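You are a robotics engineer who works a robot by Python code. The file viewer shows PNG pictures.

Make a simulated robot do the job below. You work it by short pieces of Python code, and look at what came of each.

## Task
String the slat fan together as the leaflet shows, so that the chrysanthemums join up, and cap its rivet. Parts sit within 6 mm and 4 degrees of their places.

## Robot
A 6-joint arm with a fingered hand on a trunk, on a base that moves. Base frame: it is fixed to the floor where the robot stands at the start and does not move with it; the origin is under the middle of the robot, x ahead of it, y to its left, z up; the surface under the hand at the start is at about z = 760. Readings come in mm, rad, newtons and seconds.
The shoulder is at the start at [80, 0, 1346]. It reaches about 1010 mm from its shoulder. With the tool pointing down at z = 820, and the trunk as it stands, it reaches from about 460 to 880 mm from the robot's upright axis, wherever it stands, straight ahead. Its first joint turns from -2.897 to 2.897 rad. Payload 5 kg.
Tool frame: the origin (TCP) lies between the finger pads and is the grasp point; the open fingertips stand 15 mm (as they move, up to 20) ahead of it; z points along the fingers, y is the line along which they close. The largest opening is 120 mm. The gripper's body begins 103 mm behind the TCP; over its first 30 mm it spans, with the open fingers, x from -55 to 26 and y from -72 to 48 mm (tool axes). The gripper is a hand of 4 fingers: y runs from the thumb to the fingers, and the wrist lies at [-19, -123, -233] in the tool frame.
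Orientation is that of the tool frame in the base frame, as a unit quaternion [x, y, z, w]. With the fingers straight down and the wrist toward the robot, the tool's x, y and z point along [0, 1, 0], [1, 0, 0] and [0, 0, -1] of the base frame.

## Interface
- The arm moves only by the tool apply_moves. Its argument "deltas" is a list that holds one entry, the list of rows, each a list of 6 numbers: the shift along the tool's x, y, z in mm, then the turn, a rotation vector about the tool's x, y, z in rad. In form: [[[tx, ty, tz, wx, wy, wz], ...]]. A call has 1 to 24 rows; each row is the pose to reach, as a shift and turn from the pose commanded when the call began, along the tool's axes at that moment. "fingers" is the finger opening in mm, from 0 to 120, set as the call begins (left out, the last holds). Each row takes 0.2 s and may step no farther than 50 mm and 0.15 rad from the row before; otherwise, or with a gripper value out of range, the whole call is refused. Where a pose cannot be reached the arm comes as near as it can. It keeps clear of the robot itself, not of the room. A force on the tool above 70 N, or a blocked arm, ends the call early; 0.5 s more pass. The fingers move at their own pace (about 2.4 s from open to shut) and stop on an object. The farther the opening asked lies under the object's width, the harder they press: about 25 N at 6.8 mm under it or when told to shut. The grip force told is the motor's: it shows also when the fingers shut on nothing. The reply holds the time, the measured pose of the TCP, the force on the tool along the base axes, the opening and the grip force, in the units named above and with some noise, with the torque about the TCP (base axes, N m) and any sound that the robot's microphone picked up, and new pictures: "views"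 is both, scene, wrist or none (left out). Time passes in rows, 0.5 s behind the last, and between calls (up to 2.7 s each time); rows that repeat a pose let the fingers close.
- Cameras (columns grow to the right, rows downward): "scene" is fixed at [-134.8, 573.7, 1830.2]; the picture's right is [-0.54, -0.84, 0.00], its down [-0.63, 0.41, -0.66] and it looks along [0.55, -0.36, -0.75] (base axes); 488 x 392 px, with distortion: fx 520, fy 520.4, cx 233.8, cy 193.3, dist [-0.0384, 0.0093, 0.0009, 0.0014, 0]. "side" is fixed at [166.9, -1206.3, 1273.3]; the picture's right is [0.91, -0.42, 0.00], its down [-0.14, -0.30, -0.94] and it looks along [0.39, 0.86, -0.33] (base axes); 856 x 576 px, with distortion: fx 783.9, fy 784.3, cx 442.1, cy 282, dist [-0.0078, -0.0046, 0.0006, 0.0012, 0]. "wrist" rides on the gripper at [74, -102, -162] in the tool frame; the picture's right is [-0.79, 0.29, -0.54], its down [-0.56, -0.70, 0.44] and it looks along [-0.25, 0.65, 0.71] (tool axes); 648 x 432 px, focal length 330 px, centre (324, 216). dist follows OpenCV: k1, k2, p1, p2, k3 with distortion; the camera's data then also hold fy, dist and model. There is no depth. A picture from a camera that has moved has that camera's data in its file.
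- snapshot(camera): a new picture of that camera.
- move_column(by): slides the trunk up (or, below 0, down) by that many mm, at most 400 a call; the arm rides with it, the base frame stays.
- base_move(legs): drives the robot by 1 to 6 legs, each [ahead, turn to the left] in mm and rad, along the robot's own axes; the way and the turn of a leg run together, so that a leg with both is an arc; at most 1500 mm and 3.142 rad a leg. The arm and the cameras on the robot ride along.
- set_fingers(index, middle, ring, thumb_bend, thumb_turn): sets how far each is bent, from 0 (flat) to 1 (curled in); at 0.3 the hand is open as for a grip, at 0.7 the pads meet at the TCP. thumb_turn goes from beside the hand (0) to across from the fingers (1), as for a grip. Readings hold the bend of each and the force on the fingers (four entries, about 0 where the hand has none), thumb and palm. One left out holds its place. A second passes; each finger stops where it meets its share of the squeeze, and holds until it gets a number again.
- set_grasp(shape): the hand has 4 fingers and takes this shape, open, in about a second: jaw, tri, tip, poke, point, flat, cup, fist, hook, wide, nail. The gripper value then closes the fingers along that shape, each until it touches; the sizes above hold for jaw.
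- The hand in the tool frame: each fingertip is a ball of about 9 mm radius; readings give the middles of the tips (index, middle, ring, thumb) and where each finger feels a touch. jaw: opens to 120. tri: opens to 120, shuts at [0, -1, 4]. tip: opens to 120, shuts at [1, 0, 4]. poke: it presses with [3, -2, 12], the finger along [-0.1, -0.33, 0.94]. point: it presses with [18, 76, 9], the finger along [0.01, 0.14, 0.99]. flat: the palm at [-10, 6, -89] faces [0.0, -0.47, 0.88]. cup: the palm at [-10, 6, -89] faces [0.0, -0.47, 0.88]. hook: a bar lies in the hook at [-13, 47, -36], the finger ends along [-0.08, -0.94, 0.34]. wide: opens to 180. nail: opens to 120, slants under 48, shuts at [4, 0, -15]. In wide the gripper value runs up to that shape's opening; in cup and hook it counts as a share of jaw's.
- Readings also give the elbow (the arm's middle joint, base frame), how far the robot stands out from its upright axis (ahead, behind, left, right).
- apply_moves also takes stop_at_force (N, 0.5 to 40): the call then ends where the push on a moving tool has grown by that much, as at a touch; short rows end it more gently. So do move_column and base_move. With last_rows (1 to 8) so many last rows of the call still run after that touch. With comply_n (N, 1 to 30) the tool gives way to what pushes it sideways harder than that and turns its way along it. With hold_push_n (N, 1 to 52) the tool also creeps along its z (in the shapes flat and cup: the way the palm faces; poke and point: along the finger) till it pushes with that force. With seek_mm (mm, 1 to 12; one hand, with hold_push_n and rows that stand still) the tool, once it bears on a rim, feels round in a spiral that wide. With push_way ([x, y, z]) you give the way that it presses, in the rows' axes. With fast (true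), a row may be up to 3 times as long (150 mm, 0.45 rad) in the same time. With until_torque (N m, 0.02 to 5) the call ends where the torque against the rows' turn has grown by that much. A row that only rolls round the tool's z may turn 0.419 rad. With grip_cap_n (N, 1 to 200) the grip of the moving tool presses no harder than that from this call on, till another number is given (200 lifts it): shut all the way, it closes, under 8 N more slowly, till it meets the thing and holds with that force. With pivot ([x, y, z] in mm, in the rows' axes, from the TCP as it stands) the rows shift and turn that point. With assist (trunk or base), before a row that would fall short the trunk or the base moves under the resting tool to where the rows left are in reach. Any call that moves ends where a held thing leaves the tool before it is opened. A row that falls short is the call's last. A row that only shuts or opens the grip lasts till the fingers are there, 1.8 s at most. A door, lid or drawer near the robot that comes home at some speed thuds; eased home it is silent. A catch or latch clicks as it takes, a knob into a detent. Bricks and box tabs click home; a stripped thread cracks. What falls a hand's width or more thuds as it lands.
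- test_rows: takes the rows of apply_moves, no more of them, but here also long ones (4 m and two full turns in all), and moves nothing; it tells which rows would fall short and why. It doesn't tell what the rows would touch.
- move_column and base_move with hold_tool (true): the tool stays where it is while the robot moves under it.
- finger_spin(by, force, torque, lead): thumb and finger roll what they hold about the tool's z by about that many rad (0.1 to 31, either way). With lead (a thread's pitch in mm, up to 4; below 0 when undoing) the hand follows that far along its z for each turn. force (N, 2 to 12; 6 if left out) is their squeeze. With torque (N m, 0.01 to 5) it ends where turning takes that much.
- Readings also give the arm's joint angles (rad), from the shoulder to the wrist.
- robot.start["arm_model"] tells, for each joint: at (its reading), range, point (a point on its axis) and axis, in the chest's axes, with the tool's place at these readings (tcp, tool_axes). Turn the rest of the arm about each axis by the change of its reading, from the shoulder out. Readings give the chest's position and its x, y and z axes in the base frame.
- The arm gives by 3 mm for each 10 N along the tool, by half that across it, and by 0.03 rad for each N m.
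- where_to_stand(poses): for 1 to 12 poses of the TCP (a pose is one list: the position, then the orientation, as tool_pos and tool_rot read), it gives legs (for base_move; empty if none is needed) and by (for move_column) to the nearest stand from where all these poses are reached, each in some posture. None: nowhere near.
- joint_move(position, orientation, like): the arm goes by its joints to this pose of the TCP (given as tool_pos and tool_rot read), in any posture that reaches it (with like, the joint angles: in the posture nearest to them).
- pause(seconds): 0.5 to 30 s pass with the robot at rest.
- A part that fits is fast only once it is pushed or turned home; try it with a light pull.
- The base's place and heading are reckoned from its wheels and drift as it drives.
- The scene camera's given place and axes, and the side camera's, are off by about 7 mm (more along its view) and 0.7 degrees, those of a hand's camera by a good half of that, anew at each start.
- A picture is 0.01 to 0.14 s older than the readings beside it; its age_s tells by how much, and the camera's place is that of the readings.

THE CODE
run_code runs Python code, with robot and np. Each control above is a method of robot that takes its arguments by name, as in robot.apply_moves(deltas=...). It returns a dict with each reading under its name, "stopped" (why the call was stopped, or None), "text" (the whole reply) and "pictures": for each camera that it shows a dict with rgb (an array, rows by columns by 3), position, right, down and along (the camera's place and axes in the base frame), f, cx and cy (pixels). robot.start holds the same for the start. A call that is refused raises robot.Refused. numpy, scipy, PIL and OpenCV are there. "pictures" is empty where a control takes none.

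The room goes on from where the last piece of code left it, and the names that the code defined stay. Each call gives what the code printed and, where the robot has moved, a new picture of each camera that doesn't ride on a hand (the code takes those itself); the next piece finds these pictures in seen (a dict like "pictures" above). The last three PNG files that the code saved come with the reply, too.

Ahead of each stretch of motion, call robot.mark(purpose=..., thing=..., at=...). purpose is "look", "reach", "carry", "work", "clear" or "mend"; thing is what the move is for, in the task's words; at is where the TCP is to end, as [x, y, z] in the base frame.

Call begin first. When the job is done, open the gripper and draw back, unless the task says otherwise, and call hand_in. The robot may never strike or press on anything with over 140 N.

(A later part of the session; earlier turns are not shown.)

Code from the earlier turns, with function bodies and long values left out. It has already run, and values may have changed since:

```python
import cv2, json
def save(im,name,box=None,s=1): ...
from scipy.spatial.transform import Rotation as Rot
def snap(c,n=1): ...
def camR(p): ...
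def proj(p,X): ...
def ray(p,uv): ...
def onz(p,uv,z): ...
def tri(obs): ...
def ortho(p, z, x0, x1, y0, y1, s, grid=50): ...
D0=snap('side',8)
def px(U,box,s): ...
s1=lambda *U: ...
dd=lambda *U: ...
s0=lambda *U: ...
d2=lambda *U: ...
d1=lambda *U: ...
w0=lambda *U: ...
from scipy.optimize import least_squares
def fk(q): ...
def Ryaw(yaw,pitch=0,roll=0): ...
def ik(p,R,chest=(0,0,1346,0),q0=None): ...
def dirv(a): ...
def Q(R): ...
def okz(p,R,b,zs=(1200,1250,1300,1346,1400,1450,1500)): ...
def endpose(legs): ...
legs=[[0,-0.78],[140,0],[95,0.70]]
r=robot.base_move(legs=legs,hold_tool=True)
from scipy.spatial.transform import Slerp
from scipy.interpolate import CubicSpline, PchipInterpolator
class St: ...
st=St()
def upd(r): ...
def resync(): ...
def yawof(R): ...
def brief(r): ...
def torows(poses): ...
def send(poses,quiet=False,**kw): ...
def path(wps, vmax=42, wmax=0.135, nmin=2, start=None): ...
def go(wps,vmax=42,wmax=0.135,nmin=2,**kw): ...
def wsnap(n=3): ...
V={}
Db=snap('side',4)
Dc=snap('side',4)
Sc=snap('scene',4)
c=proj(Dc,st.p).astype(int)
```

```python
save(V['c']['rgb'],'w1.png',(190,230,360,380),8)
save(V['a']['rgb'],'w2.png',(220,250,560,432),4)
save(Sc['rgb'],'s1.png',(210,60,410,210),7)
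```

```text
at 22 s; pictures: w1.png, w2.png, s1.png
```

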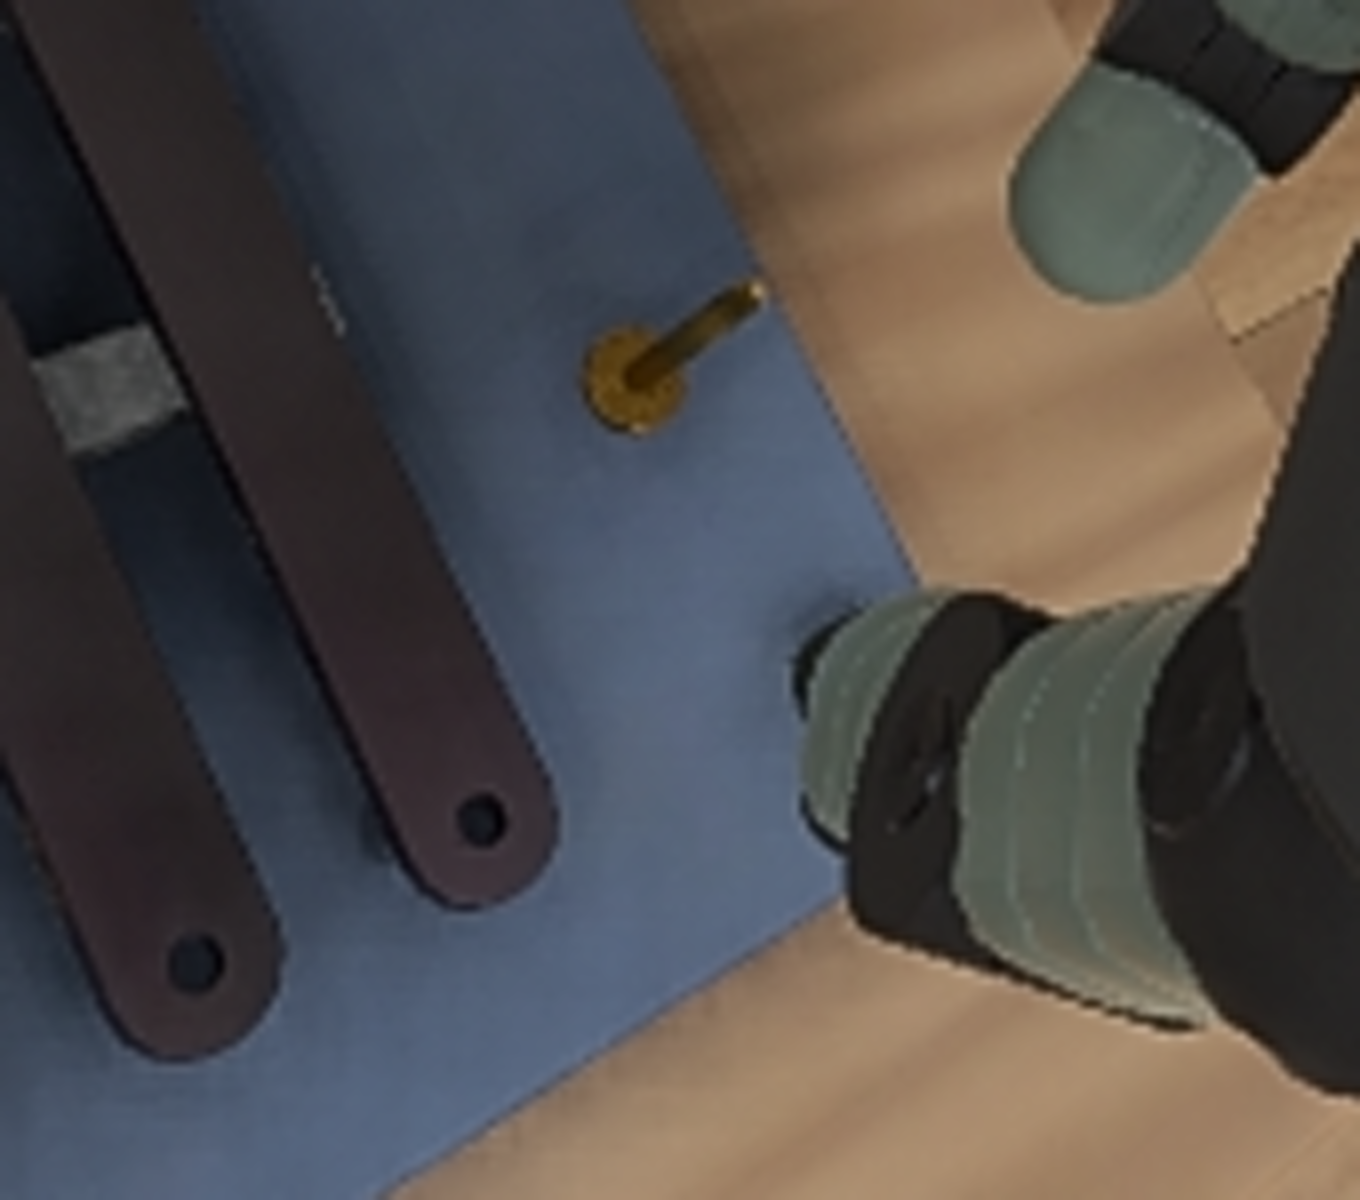

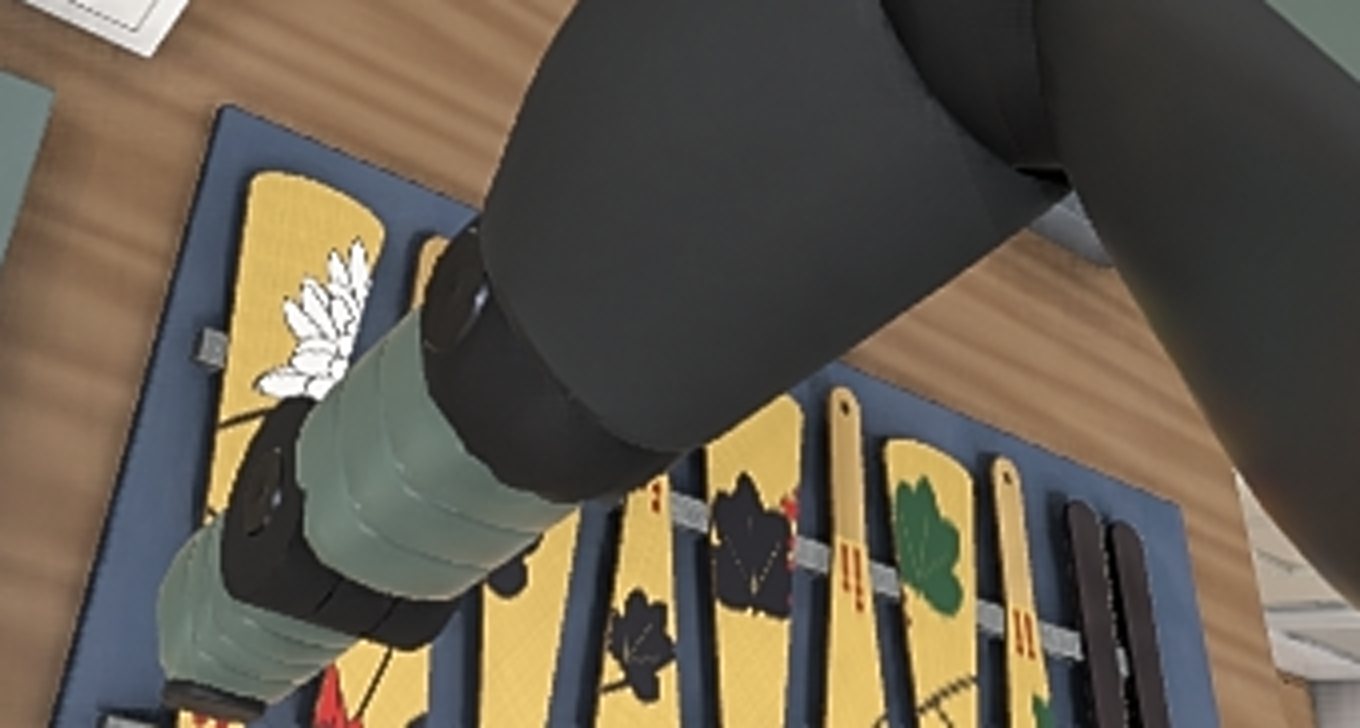

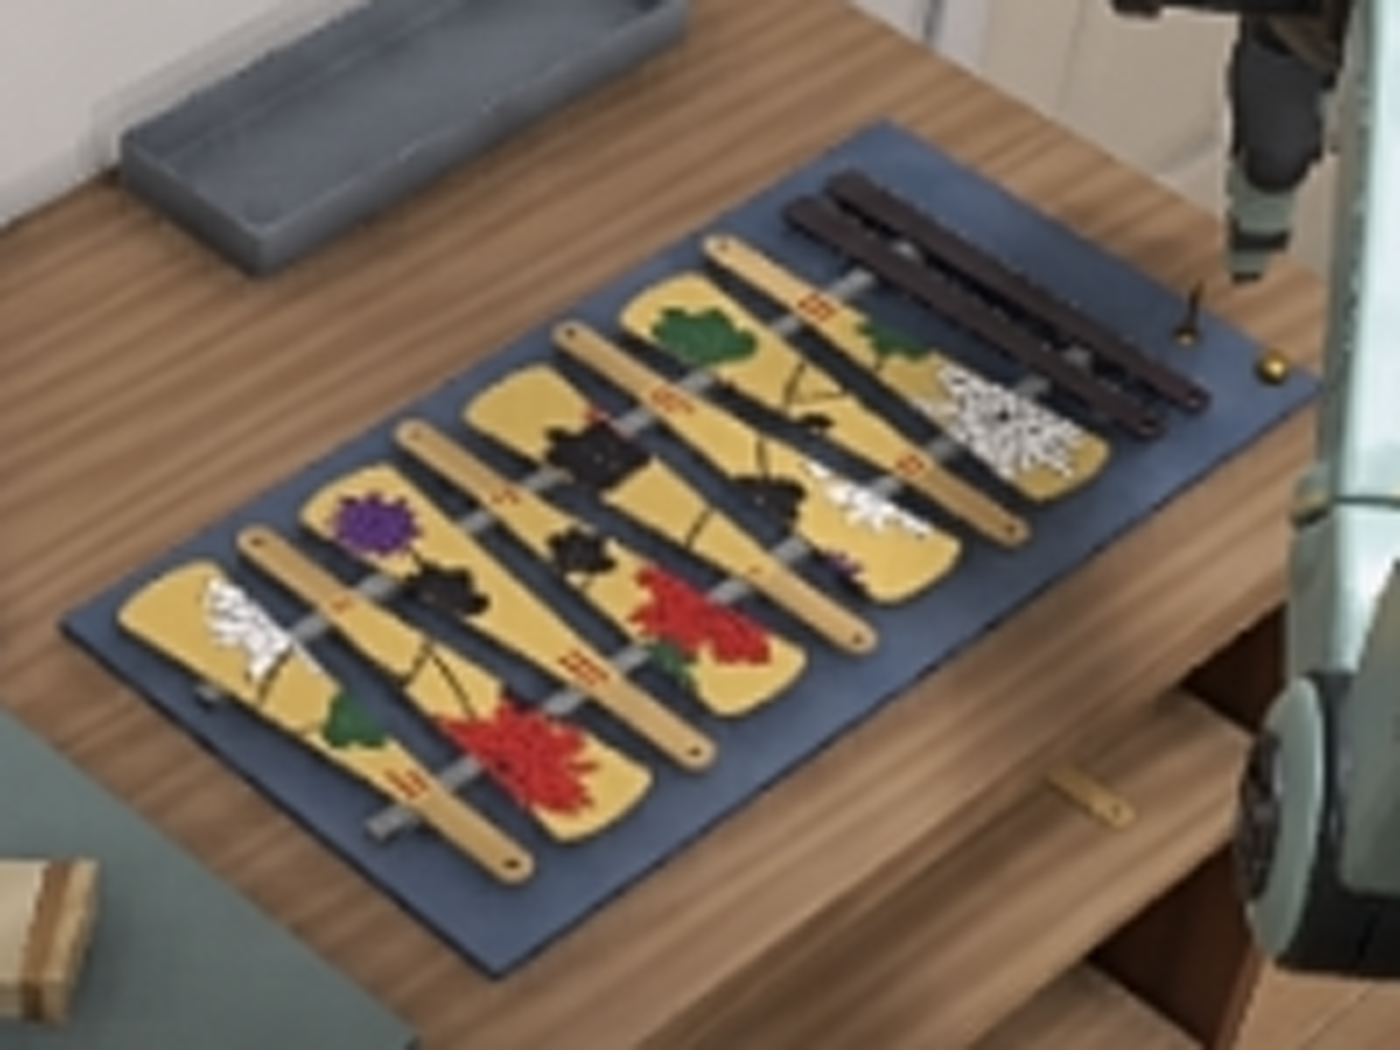

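```python
def blob(p,uv,rad,kind='dark',frac=.5):
    im=p['rgb'].astype(np.float32); uv=np.array(uv,float); s=8
    for it in range(2):
        n=int(rad*s); g=(np.arange(-n,n+1)/s).astype(np.float32); X,Y=np.meshgrid(g,g)
        pa=cv2.remap(im,X+np.float32(uv[0]),Y+np.float32(uv[1]),cv2.INTER_CUBIC)
        v=pa[...,0] if kind=='dark' else (pa[...,1] if kind=='red' else -pa[...,0])
        r2=np.hypot(X,Y); bg=np.median(v[(r2>rad*.75)&(r2<=rad)]); lo=v[r2<rad*.6].min()
        m=((v<lo+frac*(bg-lo))&(r2<=rad)).astype(np.uint8); k,lab=cv2.connectedComponents(m)
        if k<2: return uv
        best=min(range(1,k),key=lambda j:r2[lab==j].min()+0.001*r2[lab==j].mean())
        uv=uv+np.array([X[lab==best].mean(),Y[lab==best].mean()])
    return uv
for k in 'abc':
    p=V[k]; print(k,p['tR'].T@(p['position']-p['tp']),(camR(p)@p['tR']).round(4).tolist())
CAM={'S':Sc,'D':D0}; CAM.update(V)
OBS=[]  # (cam, name, uv, sigma)
def ob(c,n,uv,sig=.4,rad=None,kind='dark'):
    uv=np.array(uv,float)
    if rad: 
        u2=blob(CAM[c],uv,rad,kind)
        if np.linalg.norm(u2-uv)>1.3: print('moved',c,n,(u2-uv).round(1))
        uv=u2
    OBS.append((c,n,uv,sig))
for n,u in dict(h5=(511,863),h2=(259,541),h8=(694,751),h3=(413,433),h1=(856,638),h7=(571,333),h4=(1010,528),h6=(722,245)).items(): ob('S',n,s1(*u),.25,2.2)
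for n,u in dict(g1=(1146,421),g2=(1194,394),matNL=(495,972),matFR=(885,119),matFL=(60,625),matNR=(1323,382),rbase=(1186,335),rtip=(1201,283),cap=(1273,362),d1=(755,571)).items(): ob('S',n,s1(*u),.6)
for n,u in dict(h5=(155,189),h2=(597,128),h8=(267,265),h3=(749,191),h1=(406,349),h7=(912,266),h4=(562,444),h6=(1089,351),g1=(748,548),g2=(804,584)).items(): ob('D',n,dd(*u),.3,2.6)
for n,u in dict(matNL=(56,203),matNR=(883,735),matFR=(1438,508),cap=(895,662),rtip=(977,546),rbase=(972,633),d1=(516,314)).items(): ob('D',n,dd(*u),.6)
for n,(a,b) in dict(ring=((964,1020),(409,308)),bNL=((675,1322),(72,192)),bFL=((378,1003),(655,80)),bFR=((988,598),(1292,360))).items(): ob('S',n,s0(*a),.7); ob('D',n,d2(*b),.7)
for n,(a,b) in dict(lBL=((355,935),(90,768)),lBR=((995,562),(703,1066)),lTR=((803,68),(1098,212))).items(): ob('S',n,s0(*a),.8); ob('D',n,d1(*b),.8)
wa=lambda *U:px(U,(220,250),4); wc=lambda *U:px(U,(190,230),8)
ob('a','h7',wa(846,408),.3,2.4); ob('a','h6',wa(1007,478),.3,2.2)
for n,u in dict(matFL=(224,104),matFR=(1180,506),bFR=(55,93),lBR=(150,57)).items(): ob('a',n,wa(*u),.7)
for n,u in dict(h2=(286,322),h3=(470,404),h7=(623,476),h8=(127,827)).items(): ob('b',n,w0(*u),.25,4.5 if n!='h8' else 7)
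ob('b','d1',w0(452,734),.25,4,'red'); ob('b','matFL',w0(128,207),.6); ob('b','lBR',w0(68,167),.8)
for n,u in dict(h6=(76,238)).items(): ob('c',n,w0(*u),.25,6.5)
ob('c','g1',wc(196,963),.25); ob('c','g2',wc(482,820),.25); ob('c','rbase',wc(636,378),.4); ob('c','rtip',wc(759,289),.5); ob('c','matFR',w0(408,205),.6)
# known points (fingertip ball middles)
FIX=[]
pc=V['c']; FIX.append(('c',pc['tp']+pc['tR']@pc['tips'][0],wc(1113,199),1.2))
cD=proj(Dc,pc['tp']).astype(int); dc=lambda *U:px(U,(cD[0]-90,cD[1]-110),6)
FIX.append(('D',pc['tp']+pc['tR']@pc['tips'][0],dc(652,630),.8)); FIX.append(('D',pc['tp']+pc['tR']@pc['tips'][3],dc(413,590),.8))
def corr(p,c):
    q=dict(p); R=camR(p); q['position']=p['position']+R.T@c[:3]; Rn=cv2.Rodrigues(np.array(c[3:6],float)/1000)[0]@R
    q['right'],q['down'],q['along']=Rn; return q
CAL={'W':np.zeros(6),'S':np.zeros(6),'D':np.zeros(6)}
PT={}; SAMEZ=[['h%d'%i for i in range(1,9)]+['d1'],['g1','g2'],['matNL','matNR','matFL','matFR'],['bNL','bFL','bFR']]; VERT=[('rbase','rtip')]
def cam(c): return corr(CAM[c],CAL[c if c in 'SD' else 'W']+PV.get(c,0))
PV={}
def solve(verbose=True):
    names=sorted({o[1] for o in OBS if sum(1 for q in OBS if q[1]==o[1])>1})
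    for n in names:
        if n not in PT: PT[n]=tri([(cam(o[0]),o[2]) for o in OBS if o[1]==n])[0]
    wv=sorted({o[0] for o in OBS if o[0] not in ('S','D')})
    x0=np.r_[CAL['W'],CAL['S'],CAL['D'],np.concatenate([PV.get(c,np.zeros(6)) for c in wv]),np.concatenate([PT[n] for n in names])]
    o0=18+6*len(wv); ni={n:i for i,n in enumerate(names)}
    by={}
    for o in OBS:
        if o[1] in ni: by.setdefault(o[0],[]).append(o)
    def f(x):
        X=x[o0:].reshape(-1,3); res=[x[:3]/3,x[3:6]/6,x[6:9]/12,x[9:12]/12,x[12:15]/12,x[15:18]/12]
        cs={'S':corr(CAM['S'],x[6:12]),'D':corr(CAM['D'],x[12:18])}
        for i,c in enumerate(wv):
            d=x[18+6*i:24+6*i]; cs[c]=corr(CAM[c],x[:6]+d); res+= [d[:3]/.2,d[3:]/.8]
        for c,os in by.items():
            res.append(((proj(cs[c],X[[ni[o[1]] for o in os]])-np.array([o[2] for o in os]))/np.array([[o[3]] for o in os])).ravel())
        for c,Xf,uv,s in FIX: res.append((proj(cs[c],Xf)-uv)/s)
        for g in SAMEZ:
            z=np.array([X[ni[n],2] for n in g if n in ni]); res.append((z-z.mean())/.15)
        for a,b in VERT:
            if a in ni and b in ni: res.append((X[ni[a]]-X[ni[b]])[:2]/.1)
        return np.concatenate(res)
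    s=least_squares(f,x0,loss='soft_l1',f_scale=2); x=s.x
    sd=np.sqrt(np.diag(np.linalg.inv(s.jac.T@s.jac)))
    CAL['W'],CAL['S'],CAL['D']=x[:6],x[6:12],x[12:18]
    for i,c in enumerate(wv): PV[c]=x[18+6*i:24+6*i]
    for n in names: PT[n]=x[o0+3*ni[n]:o0+3*ni[n]+3]
    print('cost',round(s.cost,1),'n',len(s.fun)-len(x)); print({k:v.round(1) for k,v in CAL.items()},'sdW',sd[:6].round(1))
    if verbose:
        print({c:PV[c].round(1).tolist() for c in wv})
        for n in names: print(n,PT[n].round(1),sd[o0+3*ni[n]:o0+3*ni[n]+3].round(1),[(o[0],(proj(cam(o[0]),PT[n])-o[2]).round(1).tolist()) for o in OBS if o[1]==n])
        print([(c,(proj(cam(c),Xf)-uv).round(1)) for c,Xf,uv,s_ in FIX])
solve()
```

```text
a [  76.36498638 -102.98142399 -161.40999092] [[-0.789, 0.2873, -0.543], [-0.56, -0.6999, 0.4434], [-0.2527, 0.6539, 0.7131]]
b [  73.84319482 -101.13765146 -161.55277168] [[-0.7906, 0.2857, -0.5416], [-0.5572, -0.7024, 0.4428], [-0.2539, 0.6519, 0.7145]]
c [  73.3074988  -102.60165023 -162.30314843] [[-0.7908, 0.2887, -0.5397], [-0.5592, -0.6995, 0.4451], [-0.249, 0.6537, 0.7146]]
moved S h6 [ 0.3 -2.6]
cost 39.4 n 87
{'W': array([-0.4,  0.5, -4.1,  1.1,  1.9, -2. ]), 'S': array([  4.6, -12.2,   7.7,  10.4,   8.4,   3.8]), 'D': array([-5.4,  3.3, -6.2, 10. , -4.8, -3.7])} sdW [1.  1.1 0.9 3.2 3.  2.5]
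{'a': [0.1, 0.0, 0.0, 0.2, -0.8, -0.1], 'b': [-0.2, -0.1, -0.0, -0.5, 1.3, 0.3], 'c': [0.0, 0.0, 0.0, 0.3, -0.3, -0.2]}
bFL [707.8 478.5 778.3] [2.7 2.9 1.6] [('S', [-0.0, 0.5]), ('D', [0.3, 0.4])]
bFR [786.9  78.8 778.2] [1.6 1.3 1.6] [('S', [0.3, 0.1]), ('D', [-0.3, -0.5]), ('a', [0.2, -0.2])]
bNL [470.2 430.2 778.2] [2.4 2.6 1.6] [('S', [-0.1, -0.1]), ('D', [-0.1, 0.1])]
cap [ 664.  -509.3  775.9] [1.4 1.6 1.4] [('S', [-0.1, -0.4]), ('D', [-0.1, 0.1])]
d1 [ 677.6 -229.6  777.6] [0.8 0.8 0.9] [('S', [0.2, 0.3]), ('D', [-0.5, 0.1]), ('b', [0.0, -0.0])]
g1 [ 659.4 -430.8  779.1] [0.7 0.7 0.8] [('S', [0.3, 0.3]), ('D', [0.0, 0.1]), ('c', [-0.0, -0.0])]
g2 [ 662.7 -460.   779. ] [0.8 0.7 0.8] [('S', [-0.2, 0.2]), ('D', [0.0, -0.1]), ('c', [0.0, 0.0])]
h1 [ 625.3 -240.6  777.6] [0.9 1.  0.9] [('S', [-0.0, -0.2]), ('D', [-0.1, 0.0])]
h2 [806.4 -65.2 777.6] [1.2 1.1 0.9] [('S', [0.1, -0.2]), ('D', [-0.1, -0.2]), ('b', [0.0, -0.0])]
h3 [ 826.1 -159.7  777.6] [1.2 1.  0.9] [('S', [-0.1, -0.3]), ('D', [0.0, -0.1]), ('b', [-0.1, 0.1])]
h4 [ 641.2 -336.8  777.6] [0.9 0.9 0.9] [('S', [-0.0, 0.1]), ('D', [0.0, 0.1])]
h5 [600.1 -48.3 777.6] [1.2 1.2 0.9] [('S', [0.1, 0.1]), ('D', [0.1, -0.1])]
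h6 [ 856.4 -351.3  777.6] [1.1 1.  0.9] [('S', [-0.2, 2.5]), ('D', [-0.1, -0.1]), ('a', [-0.0, -0.0]), ('c', [0.1, -0.1])]
h7 [ 842.7 -256.   777.7] [1.1 1.  0.9] [('S', [0.3, 0.2]), ('D', [0.1, 0.2]), ('a', [0.1, 0.1]), ('b', [-0.1, -0.2])]
h8 [ 610.4 -145.2  777.6] [0.9 0.8 0.9] [('S', [-0.1, -0.1]), ('D', [0.0, 0.1]), ('b', [-0.0, 0.0])]
lBL [767.8 470.7 762.8] [2.9 3.1 2.5] [('S', [0.0, 0.1]), ('D', [0.1, -0.1])]
lBR [823.   54.6 763.3] [1.6 1.4 1.5] [('S', [0.0, 0.2]), ('D', [0.1, 0.3]), ('a', [0.5, -0.4]), ('b', [-0.4, 0.2])]
lTR [ 971.3   74.9 1024. ] [2.5 2.6 1.9] [('S', [-0.0, -0.2]), ('D', [-0.1, 0.1])]
matFL [821.   24.3 765.5] [1.4 1.4 1. ] [('S', [-0.3, -0.7]), ('a', [0.9, 0.0]), ('b', [-0.4, 0.0])]
matFR [ 903.  -488.3  765.6] [1.5 1.2 1. ] [('S', [0.1, -0.5]), ('D', [0.3, 0.3]), ('a', [-0.4, 0.4]), ('c', [-0.3, 0.2])]
matNL [566.3 -17.2 765.6] [1.5 1.8 1. ] [('S', [0.1, 0.3]), ('D', [0.1, -0.0])]
matNR [ 647.6 -528.7  765.5] [1.2 1.4 1. ] [('S', [0.3, 0.1]), ('D', [0.1, -0.2])]
rbase [ 702.7 -495.7  769.9] [0.9 0.8 1. ] [('S', [0.1, -0.3]), ('D', [-0.1, -0.1]), ('c', [-0.0, 0.2])]
ring [540.7 237.4 782.5] [2.  2.3 1.9] [('S', [0.0, 0.1]), ('D', [0.1, -0.1])]
rtip [ 702.7 -495.7  800.3] [0.9 0.8 1. ] [('S', [-0.1, -0.5]), ('D', [0.1, 0.3]), ('c', [-0.0, -0.1])]
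[('c', array([0.2, 2.3])), ('D', array([-1.3, -0.4])), ('D', array([ 1.4, -0.3]))]
at 22 s; pictures: none, as the robot has not moved
```

```python
OBS[:]=[o for o in OBS if not(o[0]=='S' and o[1]=='h6')]; ob('S','h6',s1(722,245),.5)
solve(False)
def tcp_for(X,R,loc): return np.array(X,float)-R@np.array(loc,float)
Rg=Ryaw(45); tg=tcp_for([PT['rbase'][0],PT['rbase'][1],790],Rg,[0.8,-1,4]); print(tg)
robot.mark(purpose='reach',thing='rivet',at=tg.tolist())
go([(tg+[-1,1,36],Rg),(tg,Rg)],vmax=18,fingers=17)
print(st.r['fingertips'])
V['d']=CAM['d']=wsnap(); Dd=snap('side',4)
save(V['d']['rgb'],'w.png',(260,220,400,350),9)
c=proj(corr(Dd,CAL['D']),st.p).astype(int); save(Dd['rgb'],'d.png',(c[0]-50,c[1]-50,c[0]+50,c[1]+40),10); print(c)
```

```text
cost 20.9 n 87
{'W': array([-0.2,  0.6, -4.2,  0.9,  2.3, -1.8]), 'S': array([ 4.1, -6.9,  7.8,  6.8,  8.1,  3.1]), 'D': array([-5.5,  3.3, -6.7, 10.1, -4.8, -3.6])} sdW [1.  1.1 1.  3.2 3.1 2.5]
[ 702.82902827 -496.95895833  794.        ]
t 23.9 pos [701.5, -496.4, 792.5] yaw 45.03 z-axis [ 0.  0. -1.] F [-0.1, 0.2, 0.3] w 15.6 gf 0.0 ff [0.0, 0.0, 0.0, 0.1, 0.0, 0.0] stop None chestz 1345.3 q [0.614, 0.159, 0.0, 1.752, -0.061, -1.269, 0.096]
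    joints allow a turn about the tool's z of: [1.745, -2.793]
[[2.6, 17.4, 4.9], [-11.0, -5.6, -56.1], [-33.7, -8.4, -65.8], [0.3, -18.9, 3.9]]
[593 402]
at 24 s; pictures: scene, side, w.png, d.png
```

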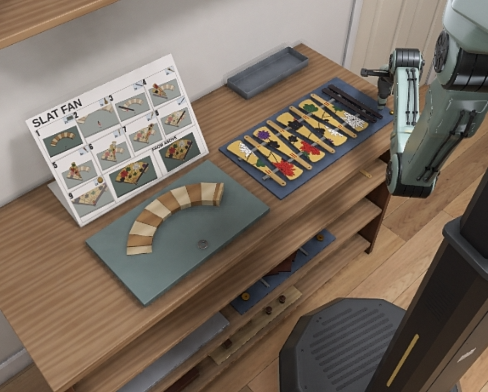

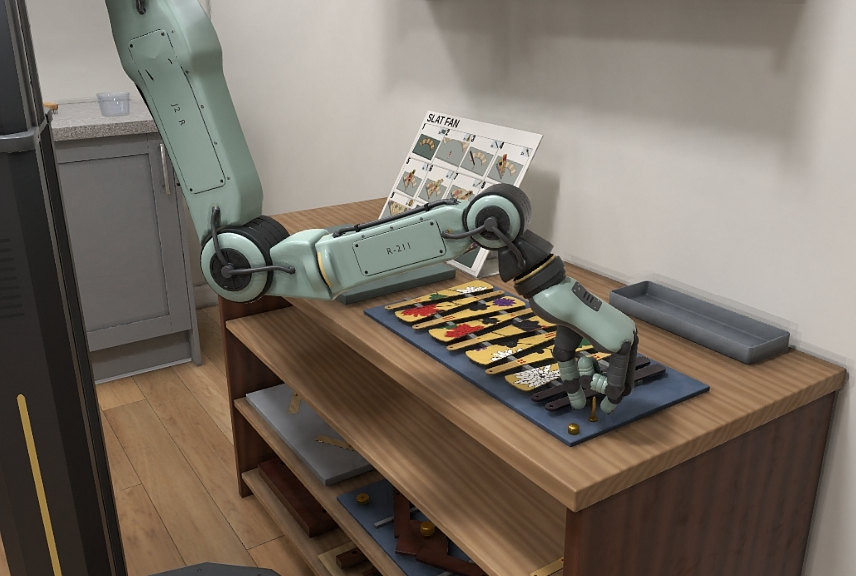

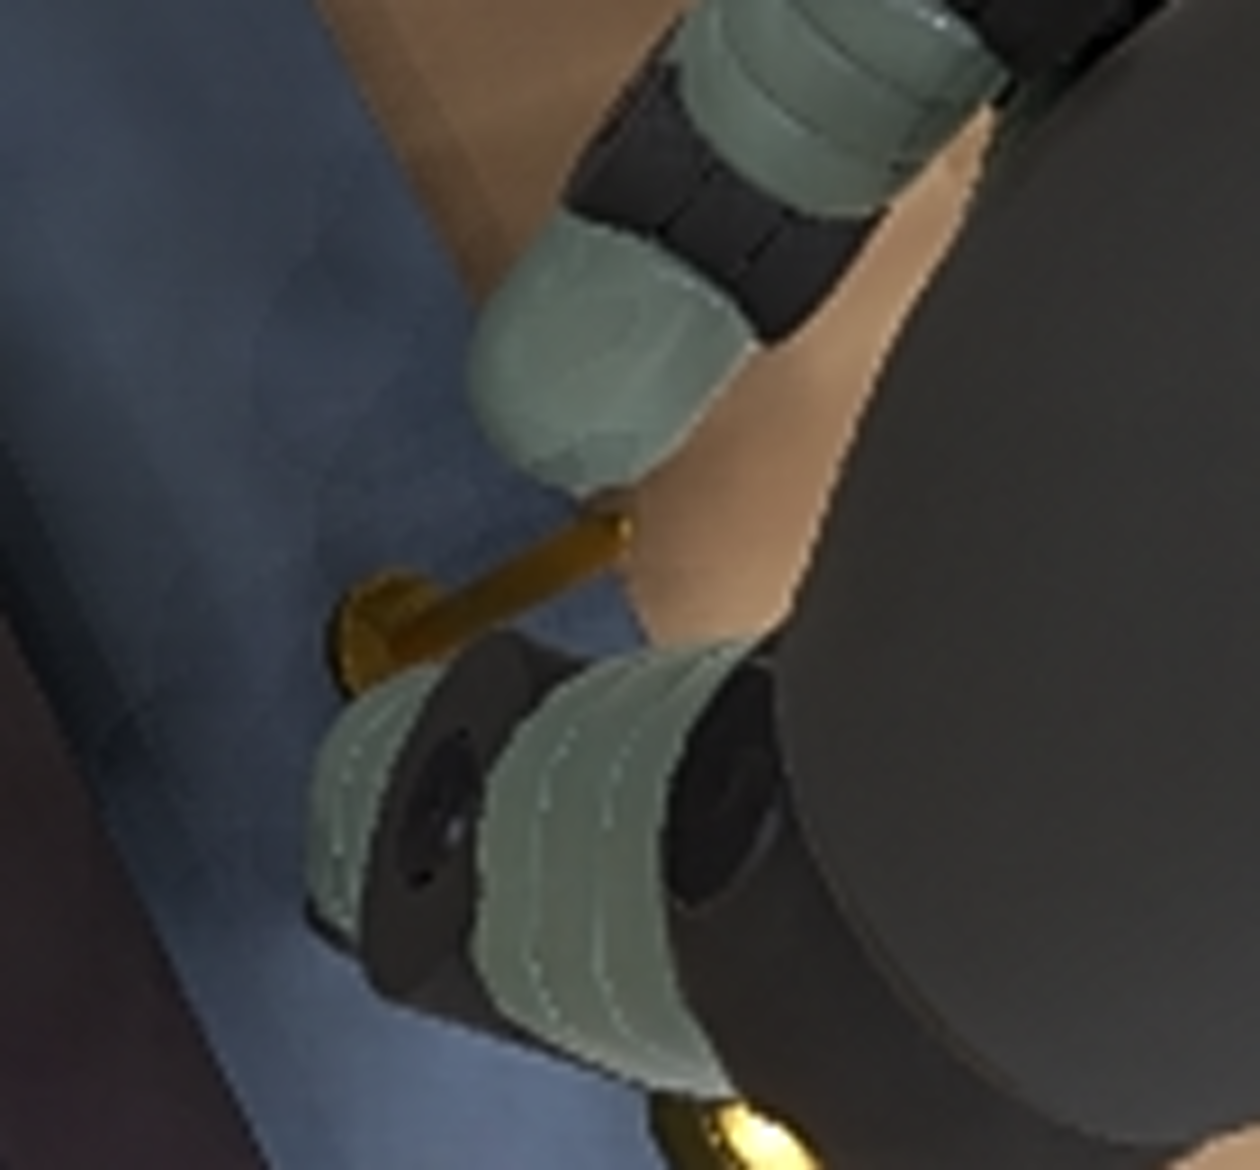

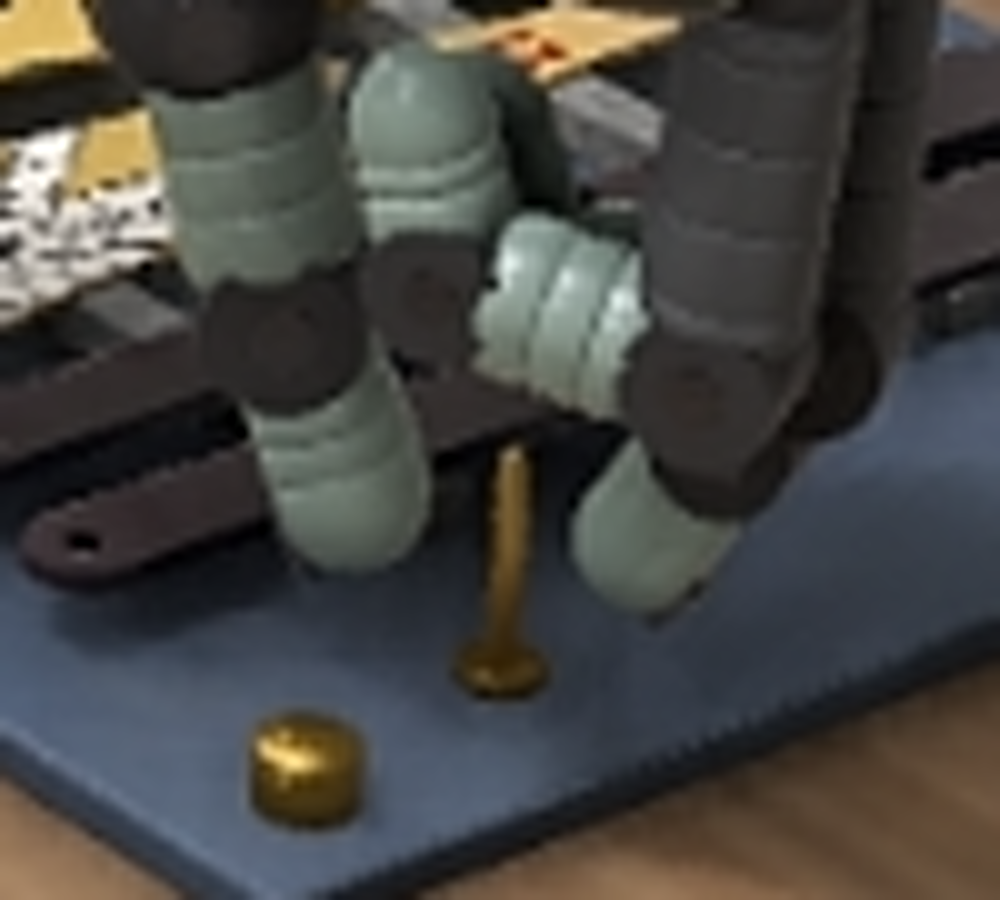

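```python
wd=lambda *U:px(U,(260,220),9)
ob('d','rtip',wd(620,522),.5); ob('d','rbase',wd(398,638),.5)
for n,rad in [('h6',8),('g1',5),('g2',5)]:
    u=proj(cam('d'),PT[n]); print(n,u.round(1))
    if 8<u[0]<640 and 8<u[1]<424: ob('d',n,u,.3,rad)
FIX.append(('d',V['d']['tp']+V['d']['tR']@np.array([1.2,17,4.7]),wd(583,378),1.5))
solve(False)
MS=[(V[k]['tR'].T@(V[k]['position']-V[k]['tp']),camR(V[k])@V[k]['tR']) for k in 'bcd']
Mt=np.mean([m[0] for m in MS],0); MR=Rot.from_matrix([m[1] for m in MS]).mean().as_matrix(); print(Mt,[m[0].round(1) for m in MS])
def toolpose(p):
    R=camR(p).T@MR; return p['position']-R@Mt,R
tp,tR=toolpose(V['d']); print(tp,st.cp,yawof(tR),tR[:,2])
for n in ('rbase','rtip'): print(n,PT[n].round(1),(tR.T@(PT[n]-tp)).round(1))
im=V['d']['rgb'].copy(); save(im,'w.png',None,2)
```

```text
h6 [-14.4  69.5]
g1 [239.6 403. ]
moved d g1 [ 1.8 -0.2]
g2 [287.2 372.2]
cost 36.2 n 97
{'W': array([ 0.2,  0.9, -4.3,  0.7,  1.1, -2.9]), 'S': array([ 4.2, -7.7,  8.3,  6.8,  7.9,  2. ]), 'D': array([-6.8,  3.3, -6.9,  9.9, -6.1, -4.1])} sdW [0.9 0.8 0.9 2.5 2.5 2.2]
[  73.93359494 -101.95982317 -162.35197337] [array([  73.8, -101.1, -161.6]), array([  73.3, -102.6, -162.3]), array([  74.7, -102.1, -163.2])]
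[ 701.96471359 -495.73707101  793.33667827] [ 702.82902827 -496.95895833  794.        ] 45.11094068942325 [-5.76508073e-04 -1.51556607e-06 -9.99999834e-01]
rbase [ 702.7 -495.7  769.7] [ 0.5  0.5 23.6]
rtip [ 702.7 -495.7  799.5] [ 0.5  0.5 -6.2]
at 24 s; pictures: w.png
```

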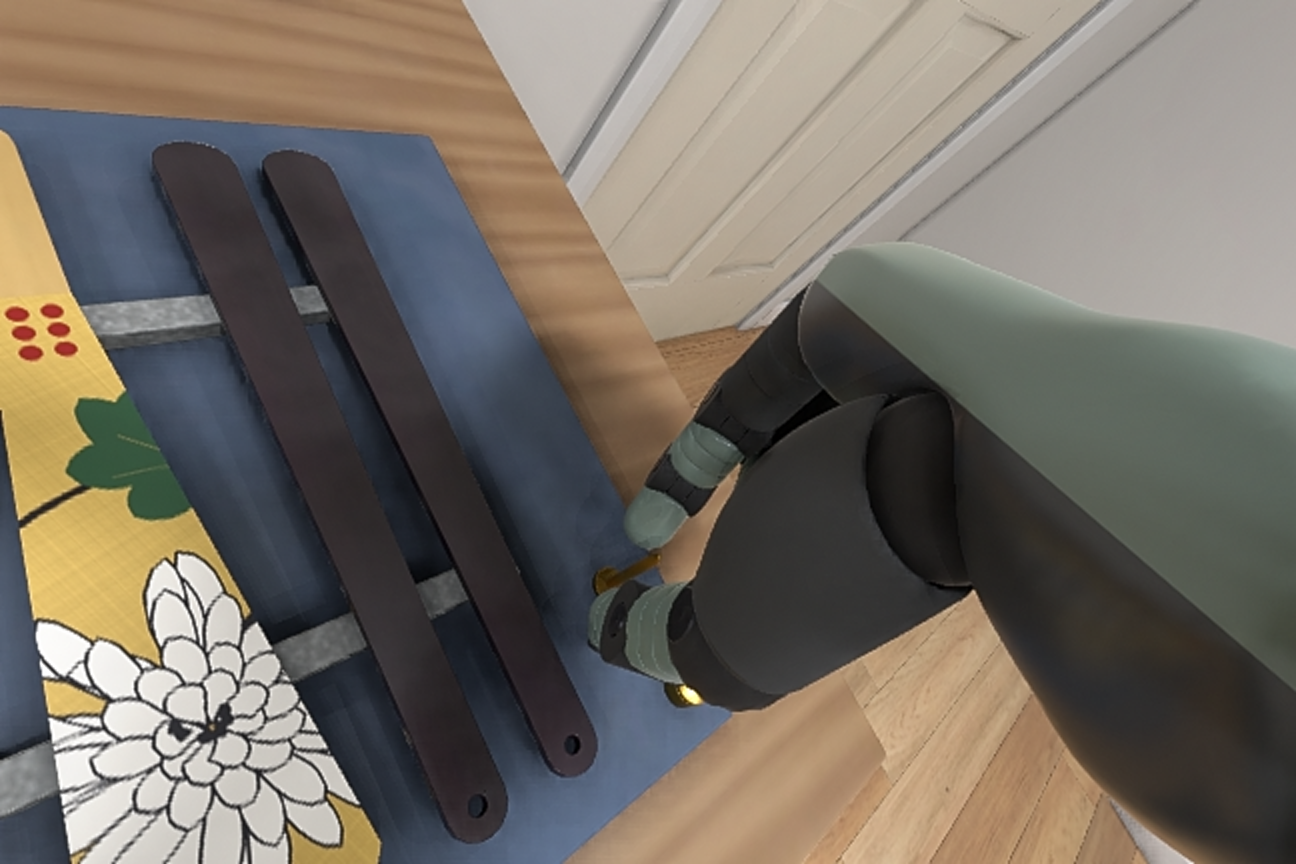

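```python
OBS[:]=[o for o in OBS if not(o[0]=='d' and o[1] in('g1','g2'))]; ob('d','g1',w0(477,805),.5); ob('d','g2',w0(572,744),.5)
robot.mark(purpose='reach',thing='rivet',at=st.cp.tolist())
send([(st.cp,st.cR)]*3,fingers=0,grip_cap_n=10)
print(st.r['fingertips'])
V['e']=CAM['e']=wsnap(); Dd=snap('side',4)
save(V['e']['rgb'],'w.png',(260,220,400,350),7)
save(Dd['rgb'],'d.png',(543,352,643,442),10)
```

```text
t 25.4 pos [701.4, -496.3, 792.6] yaw 45.03 z-axis [ 0.  0. -1.] F [0.6, -0.2, -0.4] w 0.0 gf 9.6 ff [0.0, 0.1, 0.0, 0.0, 0.0, 0.1] stop None chestz 1345.3 q [0.614, 0.159, 0.0, 1.754, -0.061, -1.269, 0.096]
    mean force: [0.07, 0.08, 0.22]
    joints allow a turn about the tool's z of: [1.745, -2.793]
[[3.1, 2.7, 4.4], [-10.5, -3.4, -63.2], [-32.8, -8.0, -71.6], [-1.3, -7.1, 4.2]]
at 27 s; pictures: scene, side, w.png, d.png
```

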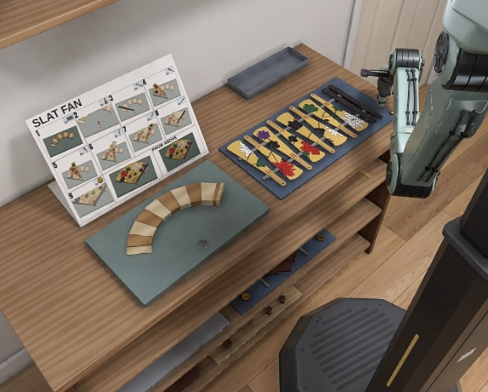

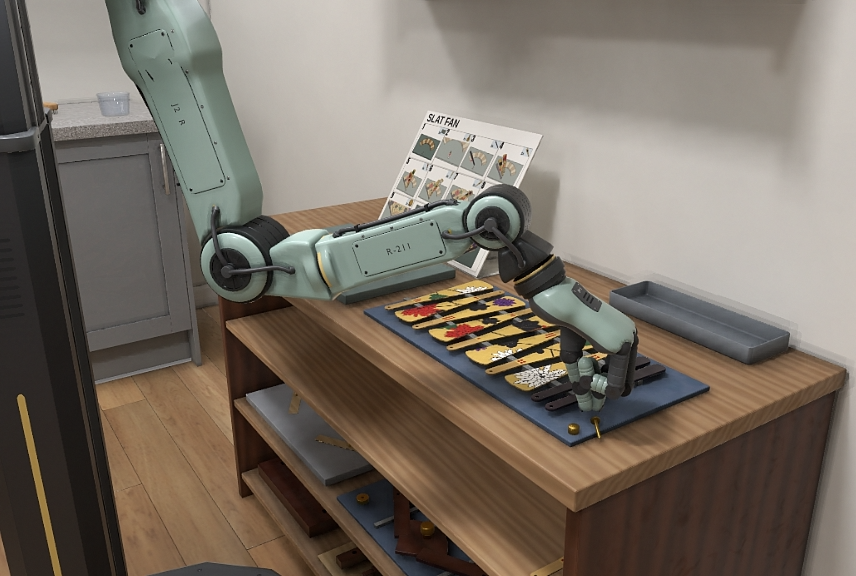

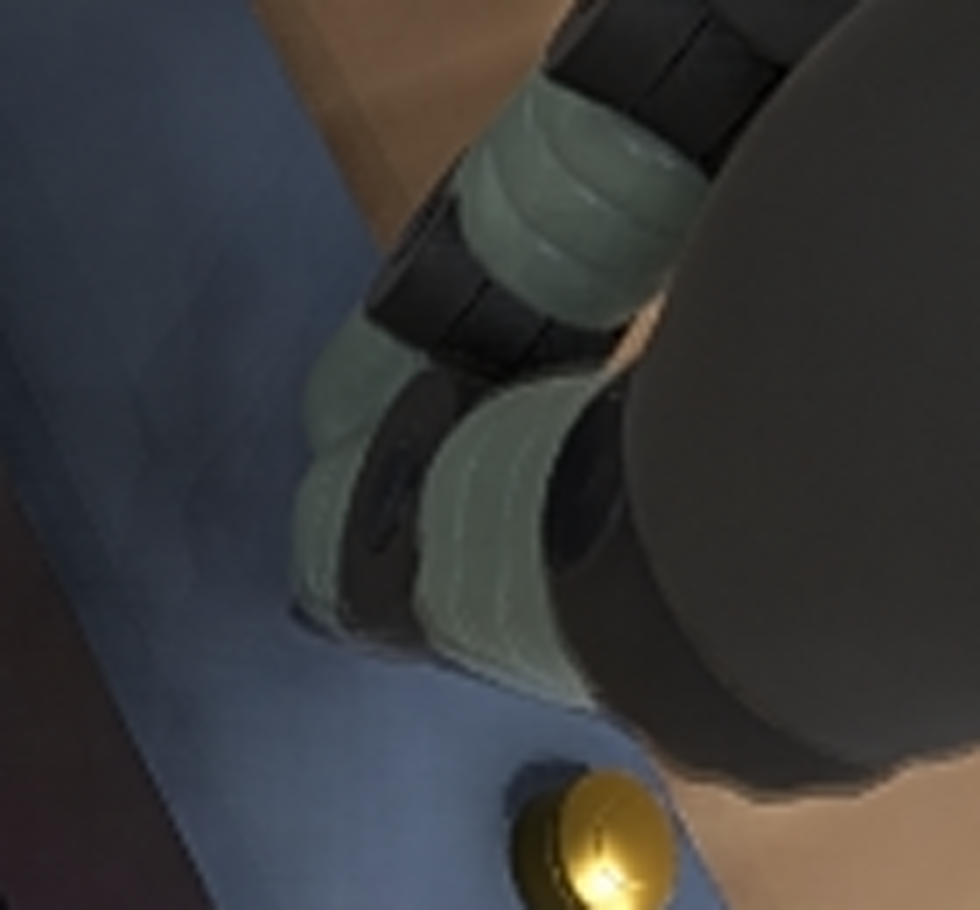

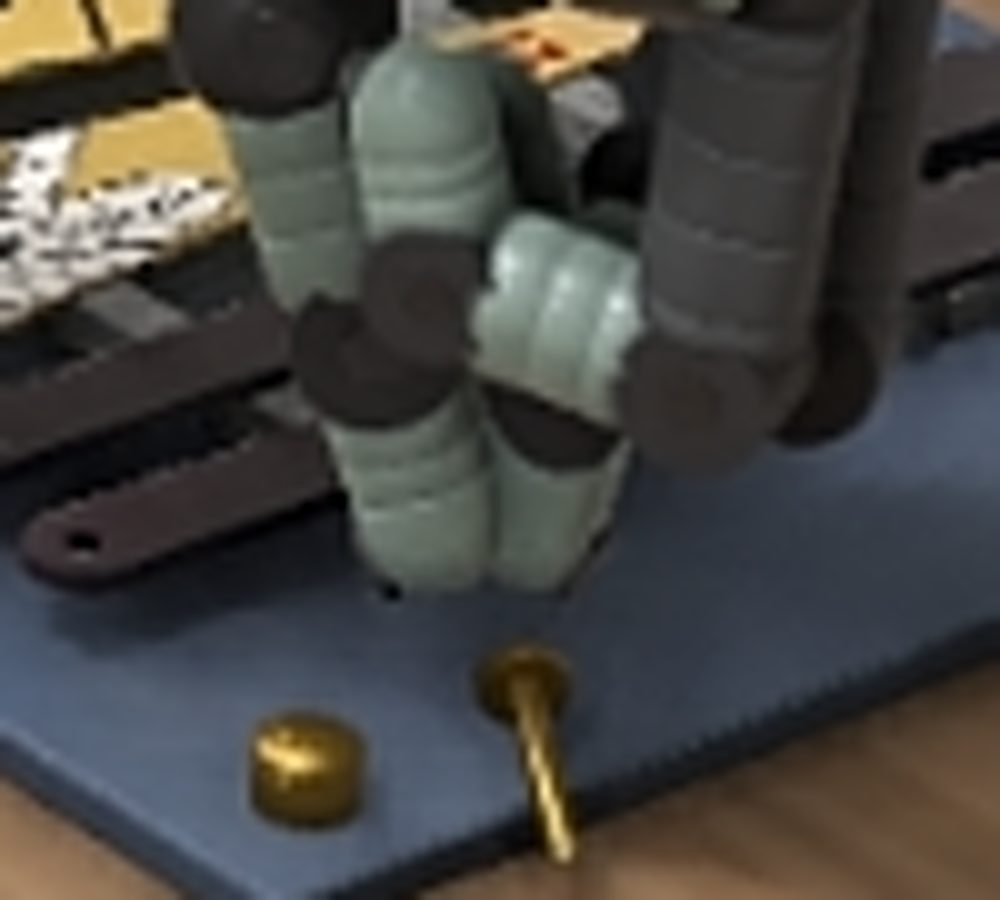

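```python
solve(False)
de=lambda *U:px(U,(543,352),10)
print(onz(cam('D'),de(523,683),771.5),onz(cam('D'),de(563,858),765))
print('cap',tri([(cam('e'),px((618,838),(260,220),7)),(cam('D'),de(305,740))]))
robot.mark(purpose='mend',thing='rivet',at=[685,-535,835])
go([([700,-500,818],Ryaw(46)),([685,-535,835],Ryaw(55))],vmax=22,fingers=22)
V['f']=CAM['f']=wsnap(); Dd=snap('side',4)
save(V['f']['rgb'],'w0.png',None,2)
save(V['f']['rgb'],'w.png',(180,230,340,380),8)
save(Dd['rgb'],'d.png',(553,392,633,452),12)
```

```text
cost 26.6 n 97
{'W': array([ 1. ,  0.6, -4.3,  1.3,  4.3, -1.4]), 'S': array([ 6.4, -8. ,  7.1,  7.4,  9.4,  3.2]), 'D': array([-6. ,  3.8, -6.9,  9.7, -5.1, -3. ])} sdW [0.8 0.9 0.9 2.5 2.5 2.2]
[ 700.4366757  -503.82468661  771.5       ] [ 686.94684473 -531.83751476  765.        ]
cap (array([ 663.51527509, -510.45819768,  776.11327715]), [array([-0.1,  0.8]), array([ 0.4, -0.1])])
t 28.3 pos [683.4, -535.7, 835.6] yaw 54.87 z-axis [ 0.0036 -0.0026 -1.    ] F [-0.1, -0.2, -0.4] w 17.8 gf 0.1 ff [0.0, 0.1, 0.0, 0.0, 0.0, 0.0] stop None chestz 1345.3 q [0.752, 0.225, 0.0, 1.785, 0.129, -1.372, -0.194]
    joints allow a turn about the tool's z of: [1.745, -1.92]
at 28 s; pictures: scene, side, w0.png, w.png, d.png
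```

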